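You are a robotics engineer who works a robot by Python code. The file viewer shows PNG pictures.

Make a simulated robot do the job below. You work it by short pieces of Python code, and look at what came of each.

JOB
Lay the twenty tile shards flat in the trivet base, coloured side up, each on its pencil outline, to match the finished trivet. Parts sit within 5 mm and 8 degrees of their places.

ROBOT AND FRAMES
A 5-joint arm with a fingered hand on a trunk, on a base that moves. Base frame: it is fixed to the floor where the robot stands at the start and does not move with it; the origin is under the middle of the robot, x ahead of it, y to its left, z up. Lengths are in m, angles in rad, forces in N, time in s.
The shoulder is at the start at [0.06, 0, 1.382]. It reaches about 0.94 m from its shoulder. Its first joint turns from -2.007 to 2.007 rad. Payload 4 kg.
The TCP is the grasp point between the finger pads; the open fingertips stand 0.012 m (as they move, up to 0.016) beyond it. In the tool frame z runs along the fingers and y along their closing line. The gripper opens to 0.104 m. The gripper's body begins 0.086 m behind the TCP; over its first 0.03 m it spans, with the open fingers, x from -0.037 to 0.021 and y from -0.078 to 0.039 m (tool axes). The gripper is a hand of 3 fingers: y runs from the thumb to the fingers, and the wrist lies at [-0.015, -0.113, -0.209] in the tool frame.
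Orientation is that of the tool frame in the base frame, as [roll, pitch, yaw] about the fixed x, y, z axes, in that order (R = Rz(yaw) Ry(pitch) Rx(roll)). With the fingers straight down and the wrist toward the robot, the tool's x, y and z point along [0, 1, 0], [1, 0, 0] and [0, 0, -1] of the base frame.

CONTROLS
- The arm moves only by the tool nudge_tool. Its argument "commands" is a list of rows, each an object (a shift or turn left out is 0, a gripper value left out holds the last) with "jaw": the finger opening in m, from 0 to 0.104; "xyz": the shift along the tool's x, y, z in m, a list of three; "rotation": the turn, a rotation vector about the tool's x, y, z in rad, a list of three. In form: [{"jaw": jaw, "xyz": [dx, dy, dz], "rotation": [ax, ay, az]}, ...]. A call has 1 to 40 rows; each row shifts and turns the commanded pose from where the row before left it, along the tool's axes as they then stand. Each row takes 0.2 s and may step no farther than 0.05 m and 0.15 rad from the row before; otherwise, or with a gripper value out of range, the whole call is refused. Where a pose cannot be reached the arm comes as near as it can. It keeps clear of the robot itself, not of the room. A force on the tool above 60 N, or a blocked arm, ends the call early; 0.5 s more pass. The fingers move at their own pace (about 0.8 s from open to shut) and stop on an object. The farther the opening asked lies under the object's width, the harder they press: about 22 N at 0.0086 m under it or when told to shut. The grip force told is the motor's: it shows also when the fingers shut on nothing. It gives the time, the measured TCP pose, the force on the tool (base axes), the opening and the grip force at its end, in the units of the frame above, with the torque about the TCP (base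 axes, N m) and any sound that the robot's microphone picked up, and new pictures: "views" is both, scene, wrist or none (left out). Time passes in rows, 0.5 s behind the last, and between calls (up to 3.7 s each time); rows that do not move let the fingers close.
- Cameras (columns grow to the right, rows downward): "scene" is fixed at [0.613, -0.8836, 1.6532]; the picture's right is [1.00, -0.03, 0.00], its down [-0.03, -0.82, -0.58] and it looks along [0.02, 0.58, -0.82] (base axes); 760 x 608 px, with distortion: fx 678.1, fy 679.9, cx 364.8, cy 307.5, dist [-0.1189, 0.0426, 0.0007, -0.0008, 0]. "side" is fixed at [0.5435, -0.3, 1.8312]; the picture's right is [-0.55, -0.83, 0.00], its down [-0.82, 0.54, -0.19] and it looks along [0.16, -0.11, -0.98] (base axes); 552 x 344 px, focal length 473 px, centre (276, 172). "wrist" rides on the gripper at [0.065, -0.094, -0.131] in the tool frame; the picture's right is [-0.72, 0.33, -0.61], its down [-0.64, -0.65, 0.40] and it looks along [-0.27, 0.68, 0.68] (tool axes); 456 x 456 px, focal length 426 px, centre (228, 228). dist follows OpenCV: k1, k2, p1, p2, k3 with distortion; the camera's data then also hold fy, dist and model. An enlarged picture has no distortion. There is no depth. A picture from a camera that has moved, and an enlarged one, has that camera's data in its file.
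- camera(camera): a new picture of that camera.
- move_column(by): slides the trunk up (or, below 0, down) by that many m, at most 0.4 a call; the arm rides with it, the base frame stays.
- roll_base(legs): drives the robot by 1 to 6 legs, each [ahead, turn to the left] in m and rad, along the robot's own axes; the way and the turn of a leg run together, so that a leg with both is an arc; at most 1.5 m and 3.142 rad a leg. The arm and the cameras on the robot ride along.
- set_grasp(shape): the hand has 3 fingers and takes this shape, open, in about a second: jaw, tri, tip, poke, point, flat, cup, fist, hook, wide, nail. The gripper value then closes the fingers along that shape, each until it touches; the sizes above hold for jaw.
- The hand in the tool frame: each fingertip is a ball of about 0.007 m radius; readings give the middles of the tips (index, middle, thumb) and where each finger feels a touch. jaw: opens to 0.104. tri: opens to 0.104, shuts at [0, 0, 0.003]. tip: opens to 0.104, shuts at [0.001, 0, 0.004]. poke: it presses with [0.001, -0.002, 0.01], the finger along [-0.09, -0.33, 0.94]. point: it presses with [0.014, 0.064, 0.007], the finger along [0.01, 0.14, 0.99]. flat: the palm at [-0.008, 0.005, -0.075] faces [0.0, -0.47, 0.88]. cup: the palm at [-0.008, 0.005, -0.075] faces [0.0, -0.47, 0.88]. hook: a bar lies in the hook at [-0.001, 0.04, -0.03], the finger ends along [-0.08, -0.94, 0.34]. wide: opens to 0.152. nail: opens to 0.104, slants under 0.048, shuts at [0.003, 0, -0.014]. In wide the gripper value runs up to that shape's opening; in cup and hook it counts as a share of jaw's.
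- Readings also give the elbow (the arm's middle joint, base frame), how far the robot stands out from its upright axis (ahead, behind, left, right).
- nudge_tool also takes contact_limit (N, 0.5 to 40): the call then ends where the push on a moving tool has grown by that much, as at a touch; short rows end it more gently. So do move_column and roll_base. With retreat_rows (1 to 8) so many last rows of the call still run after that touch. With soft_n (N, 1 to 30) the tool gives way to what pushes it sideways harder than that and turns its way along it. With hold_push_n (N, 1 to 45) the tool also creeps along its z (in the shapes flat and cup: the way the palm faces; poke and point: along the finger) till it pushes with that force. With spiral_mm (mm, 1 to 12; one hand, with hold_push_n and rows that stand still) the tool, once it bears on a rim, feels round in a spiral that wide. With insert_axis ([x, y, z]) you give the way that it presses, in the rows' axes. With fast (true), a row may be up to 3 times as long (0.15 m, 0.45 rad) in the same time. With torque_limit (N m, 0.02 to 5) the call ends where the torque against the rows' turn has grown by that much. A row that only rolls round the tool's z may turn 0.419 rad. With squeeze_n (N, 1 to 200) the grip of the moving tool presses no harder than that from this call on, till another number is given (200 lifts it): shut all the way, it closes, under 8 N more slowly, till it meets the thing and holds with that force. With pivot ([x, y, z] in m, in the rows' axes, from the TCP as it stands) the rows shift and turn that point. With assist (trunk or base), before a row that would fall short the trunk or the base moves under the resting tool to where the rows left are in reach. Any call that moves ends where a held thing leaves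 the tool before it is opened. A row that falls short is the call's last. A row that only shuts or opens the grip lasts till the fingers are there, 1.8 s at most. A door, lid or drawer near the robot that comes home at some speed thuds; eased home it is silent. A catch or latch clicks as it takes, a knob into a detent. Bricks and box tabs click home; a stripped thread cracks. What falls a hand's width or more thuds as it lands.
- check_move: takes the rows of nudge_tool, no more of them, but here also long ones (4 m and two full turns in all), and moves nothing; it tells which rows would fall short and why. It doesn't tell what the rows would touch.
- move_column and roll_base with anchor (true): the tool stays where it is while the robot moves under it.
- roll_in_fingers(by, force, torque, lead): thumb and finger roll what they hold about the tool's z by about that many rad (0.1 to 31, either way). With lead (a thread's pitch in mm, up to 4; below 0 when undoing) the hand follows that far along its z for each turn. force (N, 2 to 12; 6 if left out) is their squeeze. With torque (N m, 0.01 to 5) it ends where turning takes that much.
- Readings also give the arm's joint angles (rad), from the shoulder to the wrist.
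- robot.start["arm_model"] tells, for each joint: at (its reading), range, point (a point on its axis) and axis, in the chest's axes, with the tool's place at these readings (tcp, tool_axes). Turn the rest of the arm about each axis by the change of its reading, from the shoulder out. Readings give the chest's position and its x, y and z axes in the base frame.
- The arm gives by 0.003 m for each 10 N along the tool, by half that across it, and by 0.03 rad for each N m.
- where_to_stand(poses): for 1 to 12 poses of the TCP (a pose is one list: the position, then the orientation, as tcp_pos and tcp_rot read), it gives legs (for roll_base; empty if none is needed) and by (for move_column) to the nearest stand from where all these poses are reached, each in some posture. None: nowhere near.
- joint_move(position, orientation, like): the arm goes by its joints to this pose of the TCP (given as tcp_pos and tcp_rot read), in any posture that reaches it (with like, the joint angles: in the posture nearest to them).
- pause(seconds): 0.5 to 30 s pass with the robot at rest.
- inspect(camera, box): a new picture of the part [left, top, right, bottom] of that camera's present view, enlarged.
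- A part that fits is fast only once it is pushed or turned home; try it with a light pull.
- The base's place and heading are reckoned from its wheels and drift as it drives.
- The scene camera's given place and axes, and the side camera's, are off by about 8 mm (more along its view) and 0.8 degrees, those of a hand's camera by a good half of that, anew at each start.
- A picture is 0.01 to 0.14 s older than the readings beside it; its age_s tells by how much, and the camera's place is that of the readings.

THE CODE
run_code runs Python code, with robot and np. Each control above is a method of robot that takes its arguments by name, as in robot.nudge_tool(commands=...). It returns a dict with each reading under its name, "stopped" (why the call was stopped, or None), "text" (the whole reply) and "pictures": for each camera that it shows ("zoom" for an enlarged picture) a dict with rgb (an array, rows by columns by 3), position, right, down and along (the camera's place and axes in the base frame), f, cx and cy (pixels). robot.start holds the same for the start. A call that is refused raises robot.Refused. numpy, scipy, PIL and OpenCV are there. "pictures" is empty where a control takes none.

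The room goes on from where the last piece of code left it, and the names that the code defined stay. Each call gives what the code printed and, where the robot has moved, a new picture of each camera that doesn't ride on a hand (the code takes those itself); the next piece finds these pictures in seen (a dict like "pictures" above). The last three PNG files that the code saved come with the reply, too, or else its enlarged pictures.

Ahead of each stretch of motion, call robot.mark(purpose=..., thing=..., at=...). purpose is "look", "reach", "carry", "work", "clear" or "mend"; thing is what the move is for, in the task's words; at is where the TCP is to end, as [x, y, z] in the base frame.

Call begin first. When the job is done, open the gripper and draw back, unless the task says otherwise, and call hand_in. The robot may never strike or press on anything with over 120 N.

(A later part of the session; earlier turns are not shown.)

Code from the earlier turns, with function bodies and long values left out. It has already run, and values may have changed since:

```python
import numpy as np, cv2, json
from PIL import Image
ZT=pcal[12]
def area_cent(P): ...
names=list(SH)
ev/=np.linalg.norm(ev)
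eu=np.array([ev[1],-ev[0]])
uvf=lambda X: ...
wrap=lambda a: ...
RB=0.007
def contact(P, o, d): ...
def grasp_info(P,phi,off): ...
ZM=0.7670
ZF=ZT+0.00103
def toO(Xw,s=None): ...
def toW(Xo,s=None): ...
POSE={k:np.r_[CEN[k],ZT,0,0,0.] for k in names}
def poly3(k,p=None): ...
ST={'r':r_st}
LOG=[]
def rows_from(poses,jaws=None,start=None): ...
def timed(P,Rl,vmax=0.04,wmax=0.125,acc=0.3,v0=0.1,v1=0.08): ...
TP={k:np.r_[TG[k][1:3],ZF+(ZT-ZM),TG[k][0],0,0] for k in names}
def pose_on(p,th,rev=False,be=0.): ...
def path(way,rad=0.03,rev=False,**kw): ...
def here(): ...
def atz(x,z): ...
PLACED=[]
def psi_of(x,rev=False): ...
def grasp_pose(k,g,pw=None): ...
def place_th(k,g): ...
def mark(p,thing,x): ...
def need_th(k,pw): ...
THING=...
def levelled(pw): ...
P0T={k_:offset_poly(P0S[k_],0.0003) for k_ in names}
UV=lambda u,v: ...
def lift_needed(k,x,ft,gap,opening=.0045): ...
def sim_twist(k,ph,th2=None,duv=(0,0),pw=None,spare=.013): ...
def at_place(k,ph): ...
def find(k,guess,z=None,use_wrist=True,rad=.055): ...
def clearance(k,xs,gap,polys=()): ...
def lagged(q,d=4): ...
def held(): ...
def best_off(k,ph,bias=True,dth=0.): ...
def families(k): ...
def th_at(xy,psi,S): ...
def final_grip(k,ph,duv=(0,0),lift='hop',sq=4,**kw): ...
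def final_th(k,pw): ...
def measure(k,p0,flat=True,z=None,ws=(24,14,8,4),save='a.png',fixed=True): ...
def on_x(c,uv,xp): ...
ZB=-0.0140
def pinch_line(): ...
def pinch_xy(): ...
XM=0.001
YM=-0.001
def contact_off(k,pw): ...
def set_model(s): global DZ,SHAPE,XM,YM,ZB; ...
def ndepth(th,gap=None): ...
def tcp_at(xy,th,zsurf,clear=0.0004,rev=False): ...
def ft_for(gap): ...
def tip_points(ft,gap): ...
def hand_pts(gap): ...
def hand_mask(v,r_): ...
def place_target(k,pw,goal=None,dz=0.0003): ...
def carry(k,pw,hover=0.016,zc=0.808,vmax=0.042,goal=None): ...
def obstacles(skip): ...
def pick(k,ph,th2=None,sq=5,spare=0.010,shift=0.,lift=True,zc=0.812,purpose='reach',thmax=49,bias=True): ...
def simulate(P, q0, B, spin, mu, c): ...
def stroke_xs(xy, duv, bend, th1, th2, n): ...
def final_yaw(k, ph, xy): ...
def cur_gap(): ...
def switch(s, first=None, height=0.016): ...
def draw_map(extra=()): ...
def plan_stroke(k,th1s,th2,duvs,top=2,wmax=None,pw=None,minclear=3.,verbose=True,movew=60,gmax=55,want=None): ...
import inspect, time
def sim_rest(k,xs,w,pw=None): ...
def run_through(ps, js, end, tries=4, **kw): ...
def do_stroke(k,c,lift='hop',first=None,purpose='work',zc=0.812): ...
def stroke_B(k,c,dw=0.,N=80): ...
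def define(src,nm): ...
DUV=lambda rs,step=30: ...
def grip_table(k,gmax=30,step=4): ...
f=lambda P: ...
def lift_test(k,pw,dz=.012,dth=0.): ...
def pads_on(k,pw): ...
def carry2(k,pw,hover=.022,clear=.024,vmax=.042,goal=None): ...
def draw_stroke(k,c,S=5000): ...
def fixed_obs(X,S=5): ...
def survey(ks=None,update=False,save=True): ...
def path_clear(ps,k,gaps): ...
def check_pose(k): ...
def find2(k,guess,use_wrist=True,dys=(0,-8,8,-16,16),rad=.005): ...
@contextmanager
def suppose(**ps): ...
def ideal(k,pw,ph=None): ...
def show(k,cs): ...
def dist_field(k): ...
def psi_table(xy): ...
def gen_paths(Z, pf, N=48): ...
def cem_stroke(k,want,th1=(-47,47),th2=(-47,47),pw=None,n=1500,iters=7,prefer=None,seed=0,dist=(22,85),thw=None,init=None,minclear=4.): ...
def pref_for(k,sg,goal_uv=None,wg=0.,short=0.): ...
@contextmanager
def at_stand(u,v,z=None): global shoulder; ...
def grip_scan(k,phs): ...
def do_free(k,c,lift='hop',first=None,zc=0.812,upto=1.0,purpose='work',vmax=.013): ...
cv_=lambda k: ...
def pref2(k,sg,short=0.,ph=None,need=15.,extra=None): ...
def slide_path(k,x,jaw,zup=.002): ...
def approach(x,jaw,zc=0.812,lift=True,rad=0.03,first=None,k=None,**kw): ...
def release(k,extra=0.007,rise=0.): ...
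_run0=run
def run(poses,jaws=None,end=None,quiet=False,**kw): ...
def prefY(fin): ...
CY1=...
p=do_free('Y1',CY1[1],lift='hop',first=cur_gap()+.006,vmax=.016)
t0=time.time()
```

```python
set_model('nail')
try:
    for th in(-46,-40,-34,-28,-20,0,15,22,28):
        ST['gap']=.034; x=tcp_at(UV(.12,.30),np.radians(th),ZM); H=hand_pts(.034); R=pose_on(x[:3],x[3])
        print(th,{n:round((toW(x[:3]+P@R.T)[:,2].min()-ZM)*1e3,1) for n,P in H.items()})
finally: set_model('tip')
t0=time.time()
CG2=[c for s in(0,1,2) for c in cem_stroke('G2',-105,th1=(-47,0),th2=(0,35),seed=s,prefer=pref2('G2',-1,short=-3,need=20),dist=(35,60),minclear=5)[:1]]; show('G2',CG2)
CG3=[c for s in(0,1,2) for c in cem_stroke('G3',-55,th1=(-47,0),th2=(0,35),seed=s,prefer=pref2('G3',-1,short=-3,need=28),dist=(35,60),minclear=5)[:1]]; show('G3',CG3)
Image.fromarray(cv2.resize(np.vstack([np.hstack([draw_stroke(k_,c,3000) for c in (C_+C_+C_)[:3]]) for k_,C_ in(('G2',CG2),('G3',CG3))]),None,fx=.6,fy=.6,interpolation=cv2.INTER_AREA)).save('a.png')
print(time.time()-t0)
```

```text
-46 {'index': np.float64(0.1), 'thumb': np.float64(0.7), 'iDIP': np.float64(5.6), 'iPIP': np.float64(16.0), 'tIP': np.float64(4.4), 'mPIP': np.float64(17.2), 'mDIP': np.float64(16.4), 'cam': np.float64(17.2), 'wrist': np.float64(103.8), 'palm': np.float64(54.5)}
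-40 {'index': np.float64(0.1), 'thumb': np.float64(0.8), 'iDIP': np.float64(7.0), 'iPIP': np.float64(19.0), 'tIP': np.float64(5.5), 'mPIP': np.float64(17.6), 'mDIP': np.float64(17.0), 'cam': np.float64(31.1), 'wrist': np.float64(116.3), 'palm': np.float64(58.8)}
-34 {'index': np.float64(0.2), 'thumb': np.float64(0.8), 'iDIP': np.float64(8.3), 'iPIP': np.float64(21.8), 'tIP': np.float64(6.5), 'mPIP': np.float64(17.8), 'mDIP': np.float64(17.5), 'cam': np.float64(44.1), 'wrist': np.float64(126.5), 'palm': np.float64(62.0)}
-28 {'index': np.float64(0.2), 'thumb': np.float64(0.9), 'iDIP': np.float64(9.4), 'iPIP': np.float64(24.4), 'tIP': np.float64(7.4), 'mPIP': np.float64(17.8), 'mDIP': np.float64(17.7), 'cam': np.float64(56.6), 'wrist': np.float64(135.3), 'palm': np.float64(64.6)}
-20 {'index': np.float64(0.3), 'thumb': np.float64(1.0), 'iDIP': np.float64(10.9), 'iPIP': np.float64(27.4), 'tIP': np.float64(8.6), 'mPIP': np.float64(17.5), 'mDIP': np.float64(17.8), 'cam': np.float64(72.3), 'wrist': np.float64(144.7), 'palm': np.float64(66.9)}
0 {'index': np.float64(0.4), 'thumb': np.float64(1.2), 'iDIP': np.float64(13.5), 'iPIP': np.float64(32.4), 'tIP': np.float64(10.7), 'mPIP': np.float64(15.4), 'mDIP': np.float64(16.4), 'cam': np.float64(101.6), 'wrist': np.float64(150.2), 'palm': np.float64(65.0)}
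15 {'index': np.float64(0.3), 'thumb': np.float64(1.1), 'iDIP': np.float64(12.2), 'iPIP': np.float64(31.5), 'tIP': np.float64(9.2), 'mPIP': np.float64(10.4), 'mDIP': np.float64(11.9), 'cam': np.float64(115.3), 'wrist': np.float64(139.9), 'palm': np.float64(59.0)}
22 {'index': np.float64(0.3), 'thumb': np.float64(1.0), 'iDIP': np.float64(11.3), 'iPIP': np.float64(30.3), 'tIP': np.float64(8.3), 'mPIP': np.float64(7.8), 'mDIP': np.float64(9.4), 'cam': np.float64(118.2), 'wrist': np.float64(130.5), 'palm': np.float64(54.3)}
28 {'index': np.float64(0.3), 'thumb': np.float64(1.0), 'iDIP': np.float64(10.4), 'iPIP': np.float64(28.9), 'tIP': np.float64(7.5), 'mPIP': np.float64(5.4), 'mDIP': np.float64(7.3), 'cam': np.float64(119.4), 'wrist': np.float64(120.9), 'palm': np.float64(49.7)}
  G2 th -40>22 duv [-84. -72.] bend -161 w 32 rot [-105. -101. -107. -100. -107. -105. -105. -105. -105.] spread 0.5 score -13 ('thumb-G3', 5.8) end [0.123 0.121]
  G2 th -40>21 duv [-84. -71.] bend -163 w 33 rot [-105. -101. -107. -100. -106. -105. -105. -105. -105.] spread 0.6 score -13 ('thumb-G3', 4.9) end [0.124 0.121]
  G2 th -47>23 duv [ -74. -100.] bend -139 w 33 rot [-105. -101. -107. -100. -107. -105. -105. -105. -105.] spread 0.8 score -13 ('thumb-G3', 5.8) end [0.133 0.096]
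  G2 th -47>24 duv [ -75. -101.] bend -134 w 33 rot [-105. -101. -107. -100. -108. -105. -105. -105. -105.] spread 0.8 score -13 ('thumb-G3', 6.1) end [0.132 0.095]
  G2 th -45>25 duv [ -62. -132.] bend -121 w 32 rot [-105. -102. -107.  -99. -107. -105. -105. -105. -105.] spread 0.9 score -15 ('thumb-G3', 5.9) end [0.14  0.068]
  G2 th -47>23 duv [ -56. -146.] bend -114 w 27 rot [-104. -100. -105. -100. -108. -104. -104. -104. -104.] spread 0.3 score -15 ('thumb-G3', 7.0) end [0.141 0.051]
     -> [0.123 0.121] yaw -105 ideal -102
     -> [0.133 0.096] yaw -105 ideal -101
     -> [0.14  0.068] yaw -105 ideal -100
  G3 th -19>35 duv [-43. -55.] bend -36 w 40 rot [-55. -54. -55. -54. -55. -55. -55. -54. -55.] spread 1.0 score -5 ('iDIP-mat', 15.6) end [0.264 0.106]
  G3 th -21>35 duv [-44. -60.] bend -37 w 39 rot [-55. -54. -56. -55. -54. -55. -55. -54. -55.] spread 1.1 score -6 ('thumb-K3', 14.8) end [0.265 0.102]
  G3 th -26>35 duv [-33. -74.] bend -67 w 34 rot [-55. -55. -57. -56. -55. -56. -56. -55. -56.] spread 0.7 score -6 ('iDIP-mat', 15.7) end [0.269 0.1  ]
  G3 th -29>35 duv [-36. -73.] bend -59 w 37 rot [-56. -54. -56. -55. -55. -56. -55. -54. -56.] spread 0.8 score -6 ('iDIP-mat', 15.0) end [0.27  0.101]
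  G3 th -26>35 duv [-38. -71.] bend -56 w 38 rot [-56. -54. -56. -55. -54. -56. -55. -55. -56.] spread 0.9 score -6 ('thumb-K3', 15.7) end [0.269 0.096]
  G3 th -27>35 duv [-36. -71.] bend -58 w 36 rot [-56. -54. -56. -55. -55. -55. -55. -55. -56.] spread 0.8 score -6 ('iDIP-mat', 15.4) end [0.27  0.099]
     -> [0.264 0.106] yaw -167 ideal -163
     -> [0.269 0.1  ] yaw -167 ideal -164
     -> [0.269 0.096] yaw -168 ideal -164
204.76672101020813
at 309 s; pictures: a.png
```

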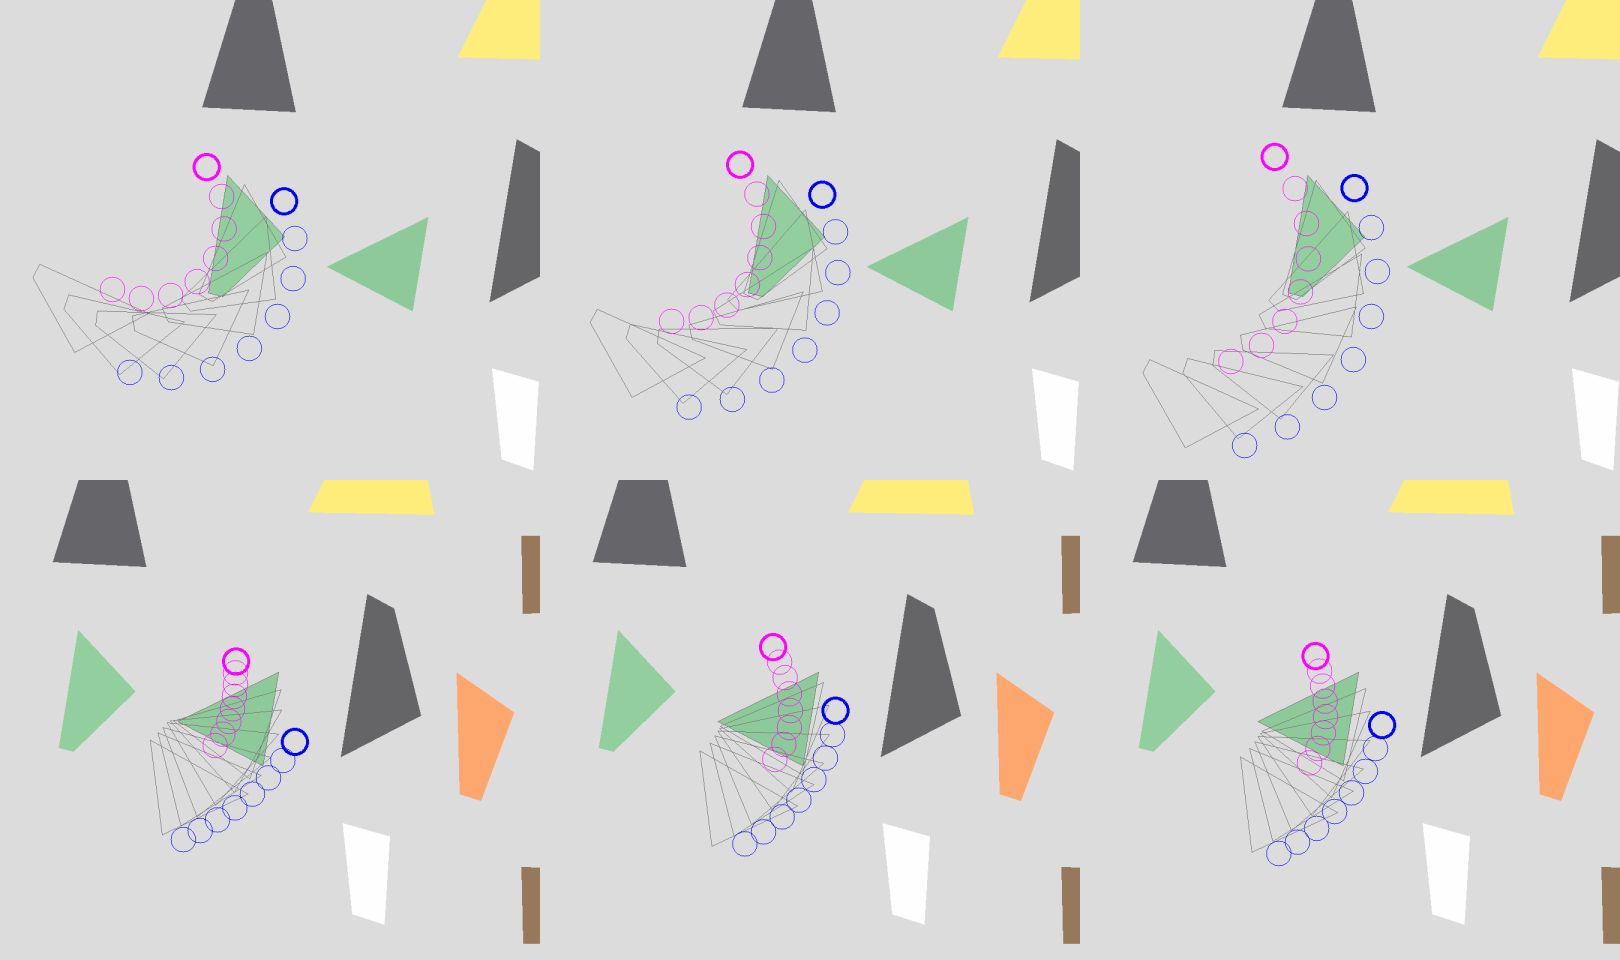

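```python
def extend(k,c,t0=1.0,tmax=1.3,thmax=47,aim=0.,ph=None,dry=False):
    # go on along the stroke's arc until the shard has its carrying heading
    d=c['duv'][0]*eu+c['duv'][1]*ev; t=np.linspace(t0,tmax,40); z=(np.exp(1j*c['bend']*t)-1)/(np.exp(1j*c['bend'])-1)*complex(*d); pts=np.c_[z.real,z.imag]
    th=np.radians(np.clip(c['th1']+(c['th2']-c['th1'])*t,-thmax,thmax)); w=c['g']['w']; ST['gap']=w
    X=np.array([tcp_at(c['xy']+p_,a,ZM,.0003) for p_,a in zip(pts,th)]); X+=here()-X[0]; pw=POSE[k]
    psi=np.unwrap([psi_of(a) for a in X]); dirs=np.c_[np.cos(psi),np.sin(psi)]; mid=np.array([toW(a[:3]+pose_on(a[:3],a[3])@[XM,YM,ZB])[:2] for a in X])-pw[:2]; hl=(w+.0155)/2
    B=(np.stack([mid+hl*dirs,mid-hl*dirs],1)*1e3)[:,None]; o,m=simulate(P0T[k]*1e3,np.array([[0,0,pw[3]]]),B,np.full((40,1),5*abs(th[-1]-th[0])/40),.15,.9*cv_(k))
    qs=[np.r_[pw[:2]+a[:2]/1e3,ZT,a[2],0,0] for a in o[:,0]]; err=np.array([np.degrees(wrap(q[3]-np.radians(ideal(k,q,ph)))) for q in qs[::3]])-aim; print('  heading error along the arc',np.round(err))
    i=3*int(np.argmin(abs(err))); ST['gap']=w
    if i<2 or dry: return pw
    print('  clear',clearance(k,X[:i+1:3],w,[poly3(k,q)[:,:2] for q in qs[:i+1:3]]))
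    X=X[:i+1]; Rl=[pose_on(a[:3],a[3]) for a in X]; Rl[0]=ST['cmd'][1]; ps=timed(X[:,:3],Rl,vmax=.008,wmax=.1,v0=.3,v1=.2)
    mark('work',THING[k],X[-1]); run_through(ps,None,end=X[-1],squeeze_n=2); c['t']=t[i]; POSE[k]=find2(k,qs[i]); return POSE[k]
k='G2'; p=do_free('G2',CG2[0],lift='hop',first=cur_gap()+.004); print(ideal(k,p),uvf(p[None,:2])); extend(k,CG2[0],dry=True)
```

```text
check G2 0.3 mm 0.1 deg [2, 17, 16, 23]
  way clear ('K2', np.float64(18.7))
t 311.4 n10 err [ 1.4  0.3 -2.6] [-0.2  0.   0.1] F [-0.6, -0.3, 0.3] w 0.0314 g 0.1 tips [[0.0, 23.1, 4.1], [0.9, -24.3, 3.2]] touch [[2.7, 25.0, 12.6], None, None]  
  loc: shift [-0.6  1.1 -1.4] turn [-0.1   0.01  0.  ] lines 0 edges 56 med 0.58
t 315.1 n17 err [-1.   0.7 -1.3] [-0.   0.2 -0.1] F [0.3, -0.3, -0.4] w 0.0316 g 0.0 tips [[0.3, 23.2, 4.1], [0.9, -24.3, 3.2]]   
  expected xyz [ 0.6981 -0.176   0.7758] yaw -105.0 tilt [0. 0.]
  loc: shift [-0.2  0.2 -0.6] turn [-0.02  0.06 -0.01] lines 0 edges 39 med 0.50
 found G2 xyz [ 0.7    -0.1763  0.7758] yaw -94.7 tilt [0.1 0.1] {'n': 128, 'inl': [8, 50, 14, 51], 'rms': 0.5, 'sd': [0.1, 0.1, 0.2, 0.2, 0.2, 0.2]}
-101.59451181370183 [[0.12285028 0.12239711]]
  heading error along the arc [  7.   4.   2.  -0.  -2.  -4.  -6.  -8.  -9. -11. -12. -13. -14. -15.]
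at 315 s; pictures: scene, side, a.png
```

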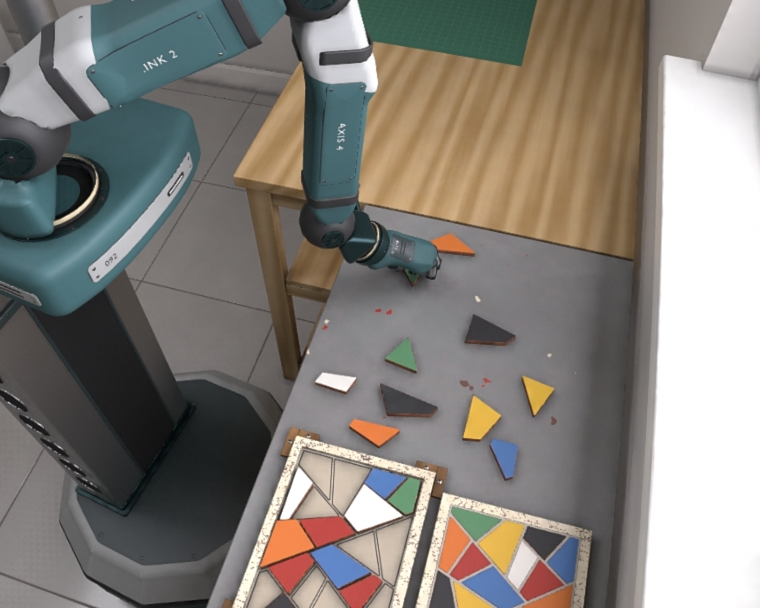

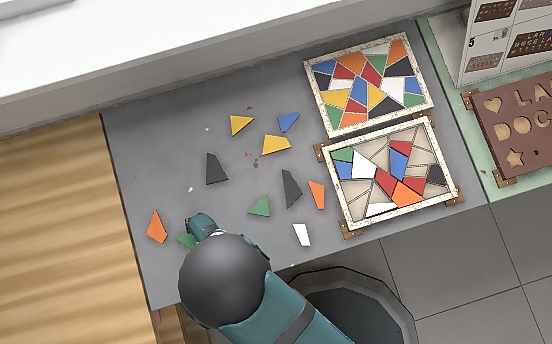

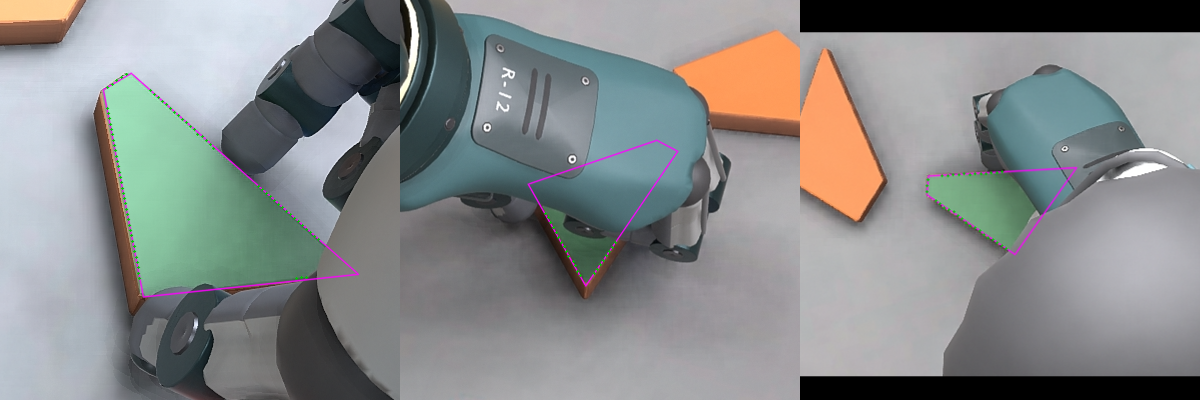

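```python
p=extend(k,CG2[0],aim=0.); print(ideal(k,p),uvf(p[None,:2]))
set_model('nail'); ST['comw']=1; sim_twist('G2',90,None,(0,0),spare=.010); at_place('G2',90); ST['comw']=0; set_model('tip')
```

```text
heading error along the arc [  7.   4.   2.  -0.  -2.  -4.  -6.  -8.  -9. -11. -12. -13. -14. -15.]
  clear [('shard-O3', 11.2), ('iDIP-mat', 18.1)]
t 316.2 n4 err [ 0.3  0.1 -1.4] [-0. -0. -0.] F [0.0, 0.3, -0.9] w 0.0319 g 0.0 tips [[0.3, 23.2, 4.1], [0.9, -24.3, 3.2]]   
  loc: shift [ 0.1 -0.4 -0.7] turn [-0.03  0.06 -0.04] lines 0 edges 40 med 0.60
 found G2 xyz [ 0.7102 -0.1727  0.7756] yaw -100.7 tilt [0.1 0.1] {'n': 127, 'inl': [7, 48, 19, 51], 'rms': 0.6, 'sd': [0.2, 0.1, 0.2, 0.2, 0.2, 0.2]}
-101.47940634569072 [[0.11638273 0.13111208]]
G2 90 g 26 com 0.0 mar 6.1 w 34.8 th 22->23 yaw -101->-102 reach True open [('mPIP-mat', 7.9), ('tIP-mat', 8.4)] sweep [('mPIP-mat', 6.7), ('tIP-mat', 7.5)]
   place G2 90 g 26 com 0.0 mar 6.1 w 34.8 th 23 lift [7.2 4.5] reach True
at 316 s; pictures: scene, side, a.png
```

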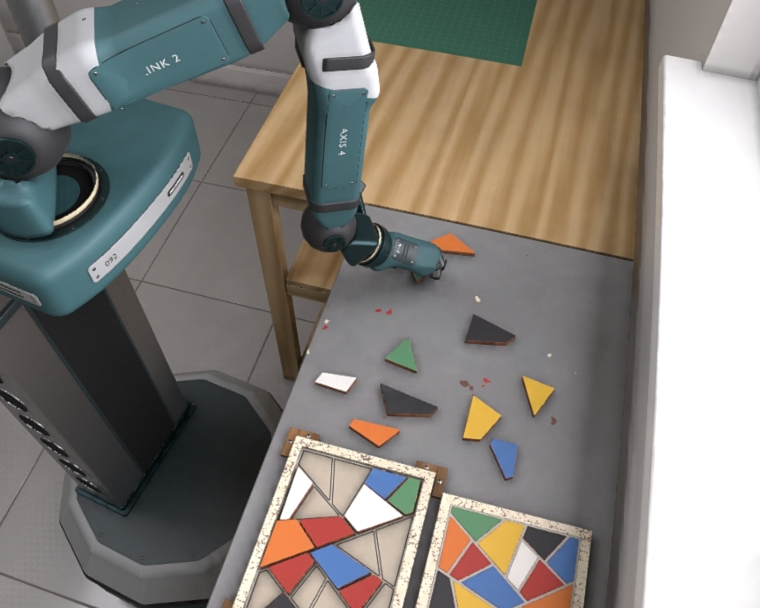

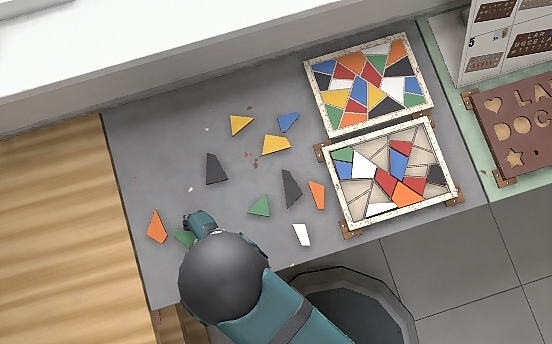

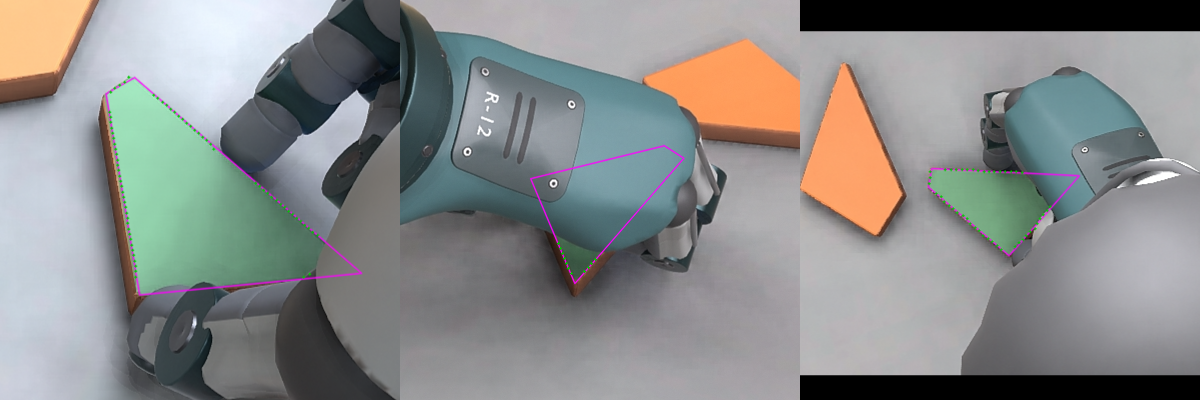

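```python
k='G3'; p=do_free('G3',CG3[0],lift='hop',first=cur_gap()+.006); print(ideal(k,p),uvf(p[None,:2])); extend(k,CG3[0],dry=True)
```

```text
check G3 0.2 mm 0.5 deg [43, 45, 50]
  way clear ('K3', np.float64(18.4))
t 319.5 n13 err [-0.8 -1.6  1.2] [ 0.1  0.1 -0.1] F [-0.3, 0.8, 0.3] w 0.0394 g 0.0 tips [[-0.5, 27.1, 4.2], [0.0, -28.7, 2.6]]   
  loc: shift [-0.6 -0.5  0. ] turn [ 0.    0.01 -0.01] lines 0 edges 83 med 0.51
t 322.9 n15 err [-1.4 -0.3 -1. ] [-0.2  0.   0.1] F [-1.1, -0.4, 2.1] w 0.0401 g 0.1 tips [[-0.5, 27.1, 4.2], [0.0, -28.7, 2.6]] touch [[-3.7, 27.4, 9.2], None, None]  
  expected xyz [ 0.6433 -0.3065  0.7758] yaw -167.1 tilt [0. 0.]
  loc: shift [-0.9 -0.9 -0.4] turn [-0.14  0.09  0.06] lines 0 edges 49 med 0.46
 found G3 xyz [ 0.6451 -0.3057  0.7759] yaw -161.7 tilt [-0.   0.1] {'n': 123, 'inl': [55, 17, 40], 'rms': 0.88, 'sd': [0.1, 0.1, 0.2, 0.3, 0.2, 0.2]}
-163.16390223808335 [[0.26261616 0.1074828 ]]
  heading error along the arc [  1.  -2.  -3.  -4.  -5.  -6.  -7.  -8.  -9. -10. -10. -11. -12. -12.]
at 323 s; pictures: scene, side, a.png
```

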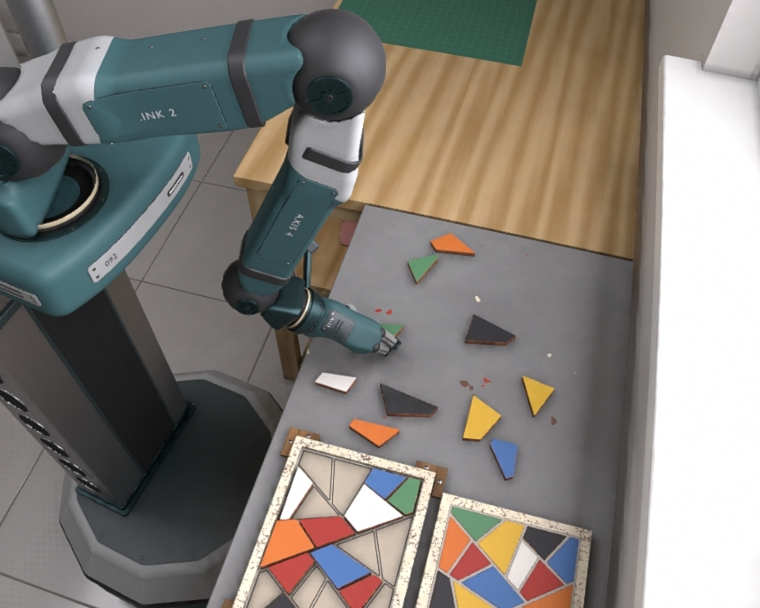

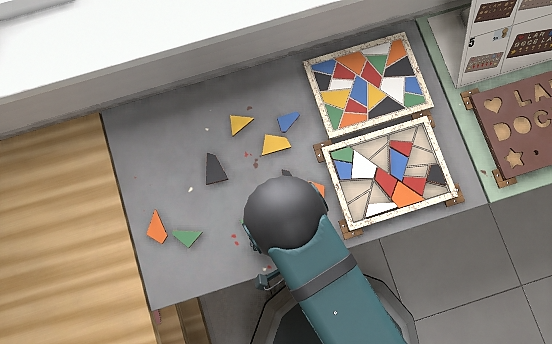

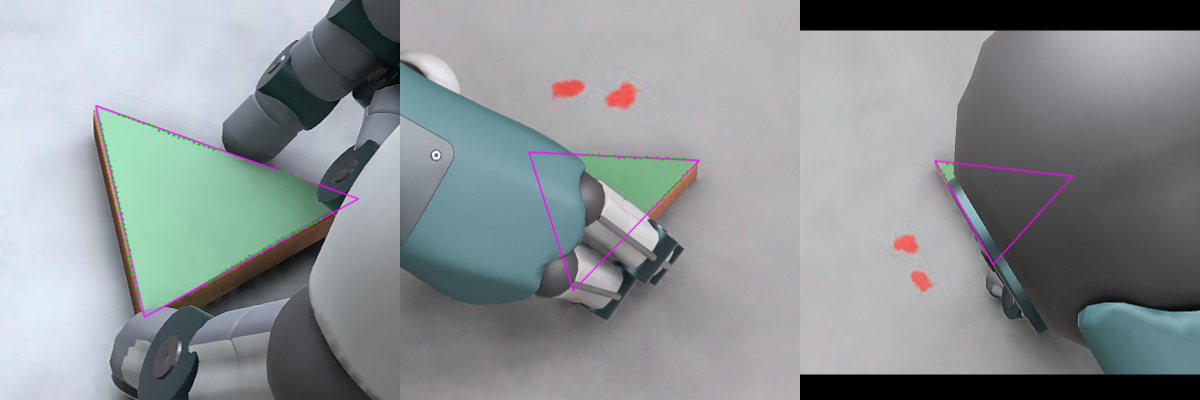

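```python
k='G3'; g_=best_off(k,148); x_,_=grasp_pose(k,g_); mark('reach',THING[k],x_)
h=here(); x_=x_.copy(); x_[2]=toO([.7,-.4,ZM])[2]+.0125+.017
ps=path([atz(h,x_[2]),x_],rad=.008,vmax=.02,wmax=.14,v0=.3,v1=.3); run([ST['cmd']]+ps,[cur_gap()+.006]+[None]*len(ps),end=x_)
r=robot.set_grasp(shape='nail'); ST['r']=r; set_model('nail')
def settle_jaw(w): 
    run([ST['cmd']],jaws=[w])
ST['comw']=1; g_=best_off(k,148); settle_jaw(g_['w']+.010); ST['chk']=0
p=pick(k,148,None,sq=5,lift='hop'); ST['comw']=0; ST['chk']=1
print(held(), contact_off(k,p), np.degrees(need_th(k,p)), np.degrees(ST['th'])); pads_on(k,p)
```

```text
t 325.3 n9 err [ 0.7 -1.4 -0.2] [-0.  -0.1 -0.1] F [0.9, -0.2, -0.1] w 0.0474 g 0.0 tips [[0.2, 29.5, 4.6], [1.4, -31.1, 2.2]]   
t 328.0 n1 err [ 0.5 -1.4 -0.3] [ 0.1 -0.2 -0.1] F [-0.4, -0.1, 0.6] w 0.0464 g 0.0 tips [[1.5, 28.8, -14.0], [0.6, -30.3, -14.2]]   {'mean force': [0.09, -0.05, -0.03]}
G3 g 28 com 1.0 mar 13.4 w 35.1 th 10.4 -> 11.9 ('tIP-mat', 10.2)
  way clear ('G2', np.float64(46.1))
t 329.3 n5 err [-0.3 -0.2 -0.3] [ 0.  -0.2  0. ] F [0.0, -0.3, -0.1] w 0.0451 g 0.1 tips [[1.1, 30.5, -14.0], [1.5, -30.3, -14.7]]   
  loc: shift [-0.9 -0.1  0. ] turn [-0.02 -0.04  0.07] lines 0 edges 79 med 0.35
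t 330.8 n2 err [-0.7 -0.3 -0. ] [ 0.  -0.2  0. ] F [-0.4, -0.3, 0.5] w 0.0308 g 4.0 tips [[1.7, 20.3, -13.7], [1.5, -25.0, -16.1]] touch [[5.4, 14.5, -10.9], None, [6.9, -19.7, -9.8]]  
  loc: shift [-0.9 -0.1 -0.2] turn [-0.08 -0.07  0.05] lines 0 edges 35 med 0.25
  hand by shard [-2.9  0.6  0.8]
  G3 xyz [ 0.6439 -0.3014  0.7741] yaw -167.9 tilt [-2.4 -0.6] | d [-1.2  4.3 -1.7] -6.2 inl [37, 27, 31] rms 0.83 cams [85, 21, 0] sd [0.2, 0.1, 0.3, 0.3, 0.7, 0.5]
True (-2.5874986201030947, 35.299647307119436) 6.781532525121028 10.436909399785135
  balls in shard frame [[-15.6, 13.6, 1.2], [25.5, -5.5, 4.4]] dist to side [5.1 8.7]
  touches [[-12.2, 7.2, -0.6], [17.9, -9.2, -0.7]] [-2.1  1.4]
  touch line off CoM -0.6
at 331 s; pictures: scene, side, a.png
```

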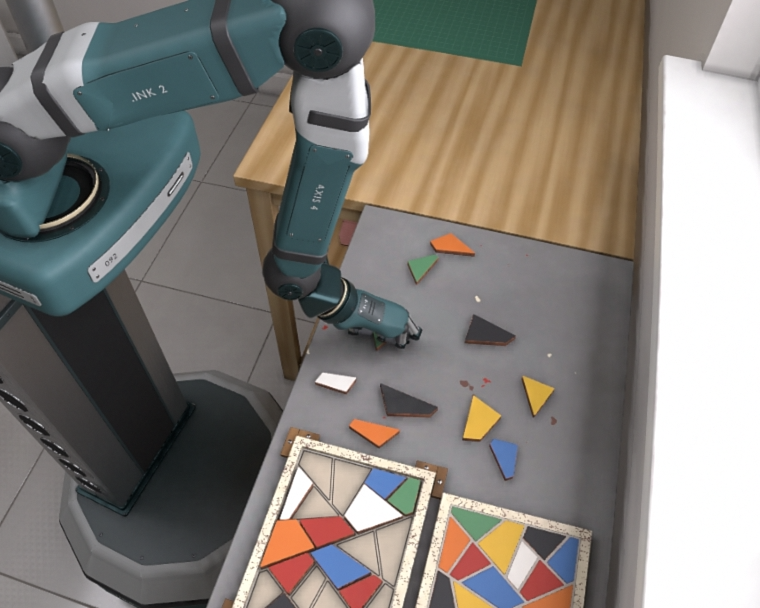

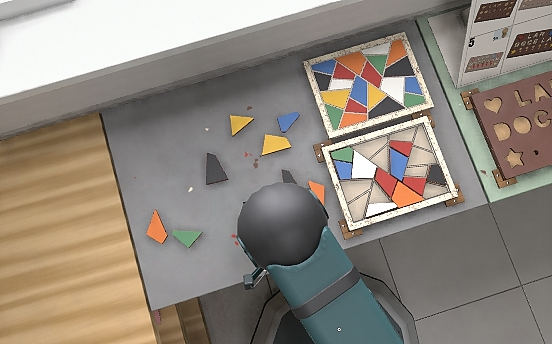

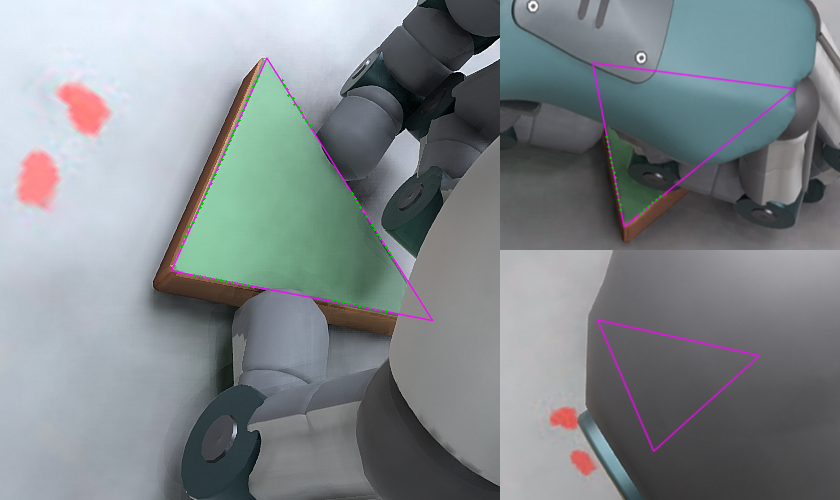

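```python
q=p.copy(); q[2]=ZT; q[4:]=0; p=measure(k,q,flat=True,ws=(10,6,4)); print(contact_off(k,p), np.degrees(need_th(k,p))); pads_on(k,p)
Image.fromarray(ST['v']['rgb']).save('b.png')
r=robot.camera(camera='wrist'); print(r.keys())
```

```text
loc: shift [-0.9 -0.2 -0.2] turn [-0.08 -0.07  0.05] lines 0 edges 40 med 0.26
  G3 xyz [ 0.6441 -0.3013  0.7757] yaw -167.8 tilt [-0.   0.1] | d [ 0.2  0.1 -0.1] 0.1 inl [36, 27, 29] rms 0.74 cams [85, 21, 0] sd [0.1, 0.1, 0.2, 0.2, 0.2, 0.2]
(-3.0851763358606927, 35.22518972491114) 6.8223956242841926
  balls in shard frame [[-17.1, 14.8, -0.7], [24.0, -4.4, 1.5]] dist to side [6.9 7.2]
  touches [[-13.7, 8.5, -2.8], [16.4, -7.9, -3.7]] [-0.2 -0.1]
  touch line off CoM -1.0
dict_keys(['stopped', 'text', 'taken', 'pictures'])
at 331 s; pictures: a.png, b.png
```

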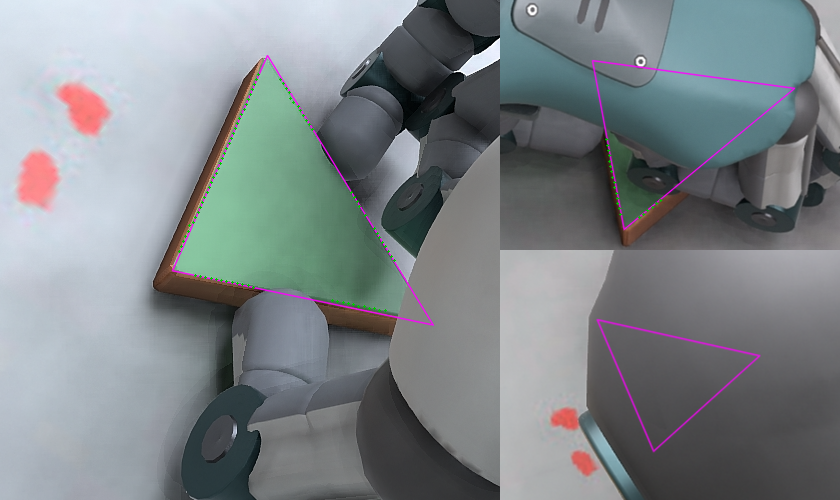

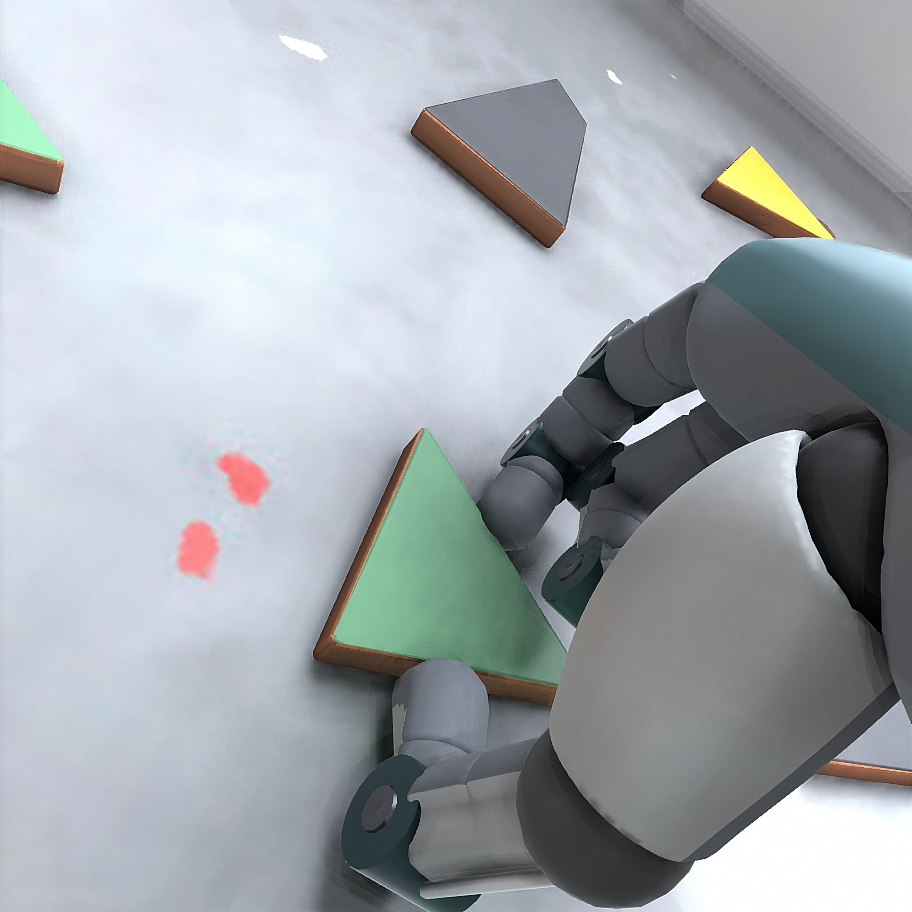

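```python
p1=lift_test(k,p,.012)
if p1 is not None: pads_on(k,p1); print(np.degrees(need_th(k,levelled(p1)[0])))
```

```text
t 332.2 n5 err [-0.2 -0.2 -3.7] [ 0.  -0.2  0. ] F [-0.1, 0.8, 0.2] w 0.0133 g 0.1 tips [[4.0, 11.2, -13.8], [2.1, -15.9, -15.5]]  stopped in row 5: the held thing left the tool; the commanded pose is now the measured one 
LOST
at 332 s; pictures: scene, side
```

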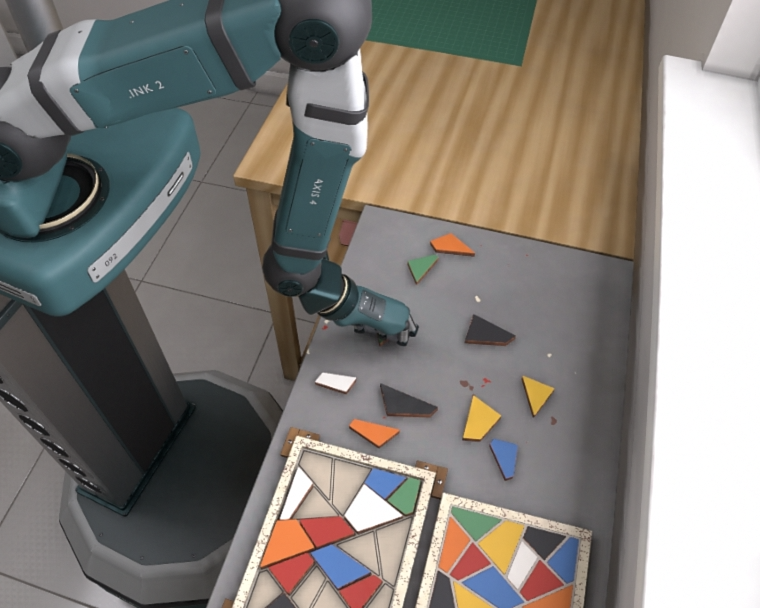

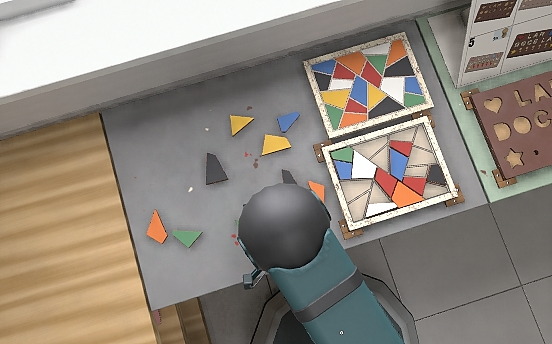

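```python
q=p.copy(); q[:2]+=-.010*eu
POSE['G3']=find('G3',q); print(uvf(POSE['G3'][None,:2]),ideal('G3',POSE['G3']))
Image.fromarray(ST['v']['rgb']).save('b.png')
for c_,r_ in LOG:
    if r_['shape']=='nail' and r_.get('touch'): print(r_['time_s'],r_['gripper_width'],r_['gripper_force'],np.round(np.array(r_['fingertips'])[::2]*1e3,1).tolist(),[None if a is None else np.round(np.array(a)*1e3,1).tolist() for a in r_['touch'][::2]],r_['wrist_force'],np.round(np.degrees(r_['tcp_rot'][1])))
```

```text
loc: shift [ 0.1  0.  -0.2] turn [0.   0.   0.01] lines 0 edges 39 med 0.23
 found G3 xyz [ 0.6494 -0.2934  0.7756] yaw -167.6 tilt [-0.   0.2] {'n': 103, 'inl': [37, 17, 39], 'rms': 0.69, 'sd': [0.2, 0.1, 0.2, 0.2, 0.2, 0.2]} 1119
[[0.24960163 0.10808284]] -161.4217508057805
136.7 0.0384 0.0 [[0.8, 27.2, -13.7], [1.0, -27.4, -14.6]] [[4.6, 23.3, -6.6], None] [-0.3, 0.4, 0.8] -1.0
138.4 0.0242 4.9 [[1.6, 18.4, -13.4], [1.8, -21.4, -15.3]] [[0.8, 14.4, -9.6], [0.6, -15.0, -13.0]] [0.0, 0.1, 1.6] -1.0
142.4 0.0222 2.9 [[1.9, 18.1, -13.4], [1.8, -20.6, -14.3]] [[-1.0, 13.0, -9.9], [0.4, -14.3, -14.3]] [-0.8, 0.2, 0.3] 1.0
143.5 0.0222 3.1 [[1.9, 18.1, -13.4], [1.8, -20.6, -14.3]] [[-0.4, 13.8, -9.7], [1.2, -14.5, -14.0]] [-0.2, -0.2, 0.0] 1.0
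147.8 0.033 3.1 [[2.5, 22.0, -14.2], [0.7, -26.8, -14.5]] [[-0.2, 16.9, -12.0], [-2.2, -19.0, -15.2]] [0.7, 0.0, 0.3] -2.0
149.5 0.0174 2.5 [[3.0, 13.8, -14.1], [2.3, -19.0, -15.7]] [[5.0, 7.8, -10.4], None] [-0.2, 0.3, 0.2] 10.0
330.8 0.0308 4.0 [[1.7, 20.3, -13.7], [1.5, -25.0, -16.1]] [[5.4, 14.5, -10.9], [6.9, -19.7, -9.8]] [-0.4, -0.3, 0.5] -10.0
at 332 s; pictures: a.png, b.png
```

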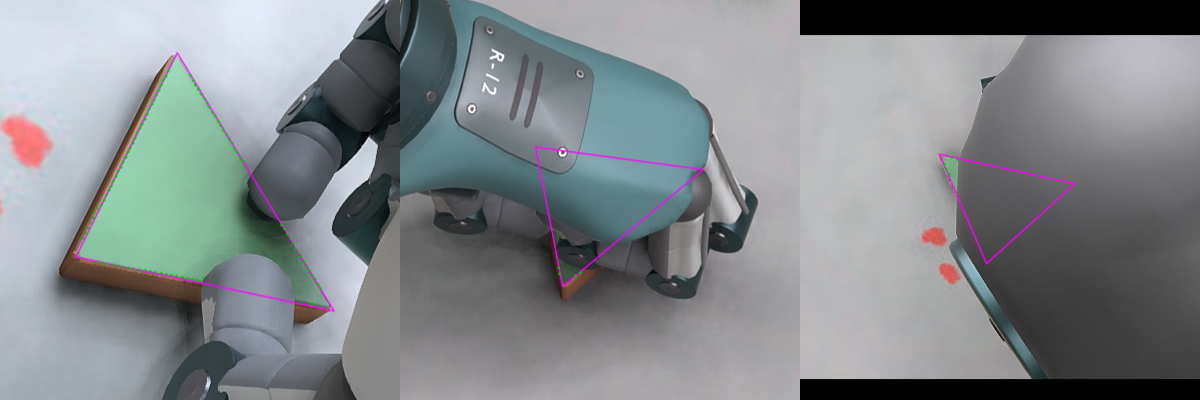

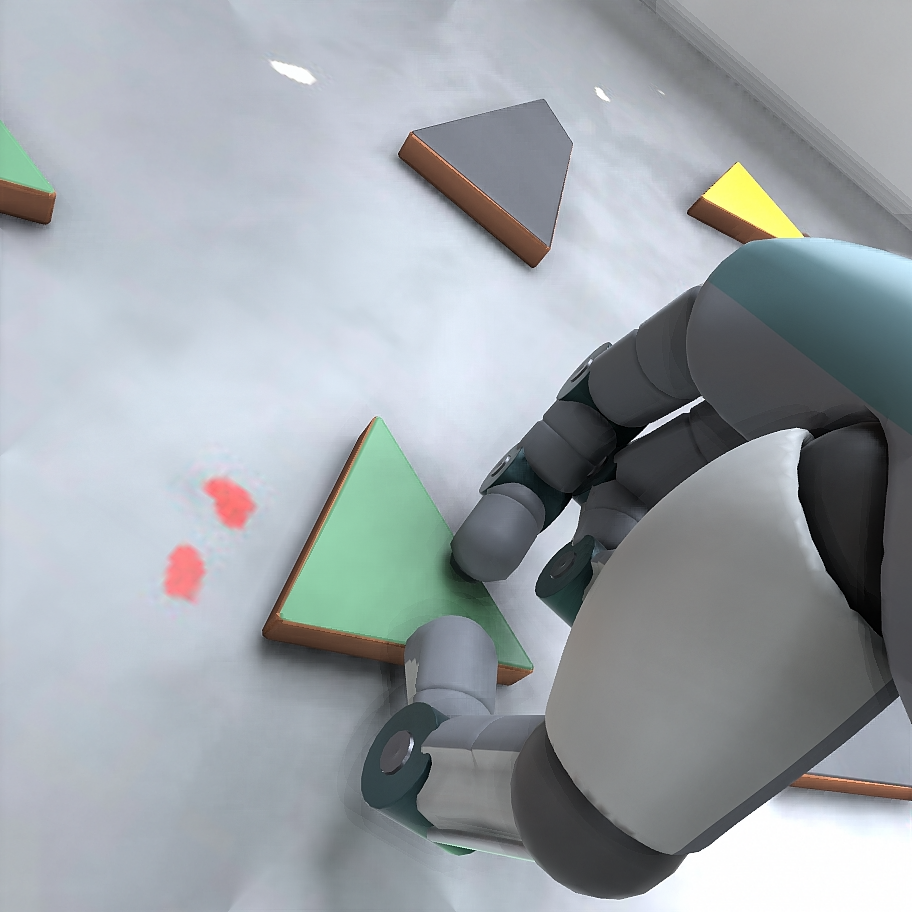

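```python
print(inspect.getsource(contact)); print(RB)
def sg_angles(g):
    d=np.array([np.cos(g['phi']),np.sin(g['phi'])]); n=np.array([-d[1],d[0]]); return np.degrees(np.arcsin(np.clip([g['n'][0]@n,g['n'][1]@n],-1,1)))
def line_off(k,g):
    d=np.array([np.cos(g['phi']),np.sin(g['phi'])]); n=np.array([-d[1],d[0]]); c1=g['mid']+d*(g['w']/2+RB)-RB*g['n'][0]; c2=g['mid']-d*(g['w']/2+RB)-RB*g['n'][1]
    u=(c1-c2)/np.linalg.norm(c1-c2); return (c1-area_cent(P0T[k])[1])@np.array([-u[1],u[0]])
def robust_grips(k,thlim=40,top=6,stepphi=2):
    out=[]
    for ph in range(0,360,stepphi):
        best=None; xy=TP[k][:2]; b=psi_of(tcp_at(xy,0.,ZF))
        if abs(wrap(np.radians(ph)+TP[k][3]-b))>np.radians(thlim+8): continue
        for off in np.arange(-.005,.0051,.0005):
            gs=[grasp_info(P0T[k],np.radians(ph+a),off+e) for a,e in((0,0),(0,.0012),(0,-.0012),(2,0),(-2,0))]
            if any(g is None for g in gs): continue
            g=gs[0]; wg=max(np.degrees(a['g']) for a in gs); wd=max(abs(sg_angles(a).sum())/2 for a in gs); com=line_off(k,g)*1e3
            cost=wg*.5+wd*.7+max(0,abs(com)-.8)*3.5
            if best is None or cost<best[0]: best=(cost,ph,off,g,wg,wd,com)
        if best: out.append(best)
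    sel=[o for o in out if o[0]<=min(b[0] for b in out if abs((b[1]-o[1]+180)%360-180)<=8)]
    for cost,ph,off,g,wg,wd,com in sorted(sel,key=lambda t:t[0])[:top]:
        ST['gap']=g['w']; print('  ',k,'phi %d off %.1f cost %.0f worst g %.0f wedge %.0f'%(ph,off*1e3,cost,wg,wd),'angles',np.round(sg_angles(g)),'com %.1f w %.0f mar %.1f'%(com,g['w']*1e3,g['mar']*1e3),g['edges'],'place th %.0f'%np.degrees(place_th(k,g)))
    return sel
set_model('tip')
try: RG={j:robust_grips(j,55) for j in names if j not in PLACED}
finally: set_model('nail')
```

```text
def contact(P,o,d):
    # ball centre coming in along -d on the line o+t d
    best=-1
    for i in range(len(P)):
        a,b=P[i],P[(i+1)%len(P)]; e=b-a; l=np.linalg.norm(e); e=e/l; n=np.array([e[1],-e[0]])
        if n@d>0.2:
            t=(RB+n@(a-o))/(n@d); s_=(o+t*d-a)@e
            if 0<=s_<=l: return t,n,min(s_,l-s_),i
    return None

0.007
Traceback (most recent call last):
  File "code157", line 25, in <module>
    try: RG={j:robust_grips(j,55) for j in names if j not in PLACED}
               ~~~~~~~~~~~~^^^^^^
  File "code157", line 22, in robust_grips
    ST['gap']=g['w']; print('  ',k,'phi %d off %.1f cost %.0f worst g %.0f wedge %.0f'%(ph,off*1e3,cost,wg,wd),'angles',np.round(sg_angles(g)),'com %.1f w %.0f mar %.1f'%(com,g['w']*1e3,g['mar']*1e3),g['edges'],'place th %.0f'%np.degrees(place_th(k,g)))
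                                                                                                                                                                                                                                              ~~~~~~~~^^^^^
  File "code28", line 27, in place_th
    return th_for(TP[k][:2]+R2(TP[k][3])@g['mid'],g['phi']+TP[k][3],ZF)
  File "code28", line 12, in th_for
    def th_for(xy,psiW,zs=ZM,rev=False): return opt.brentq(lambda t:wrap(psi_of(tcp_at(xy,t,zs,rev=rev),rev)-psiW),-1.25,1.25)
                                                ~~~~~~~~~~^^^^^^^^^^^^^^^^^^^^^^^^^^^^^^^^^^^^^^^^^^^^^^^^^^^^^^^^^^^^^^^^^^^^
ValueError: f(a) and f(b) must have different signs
at 332 s; pictures: none, as the robot has not moved
```

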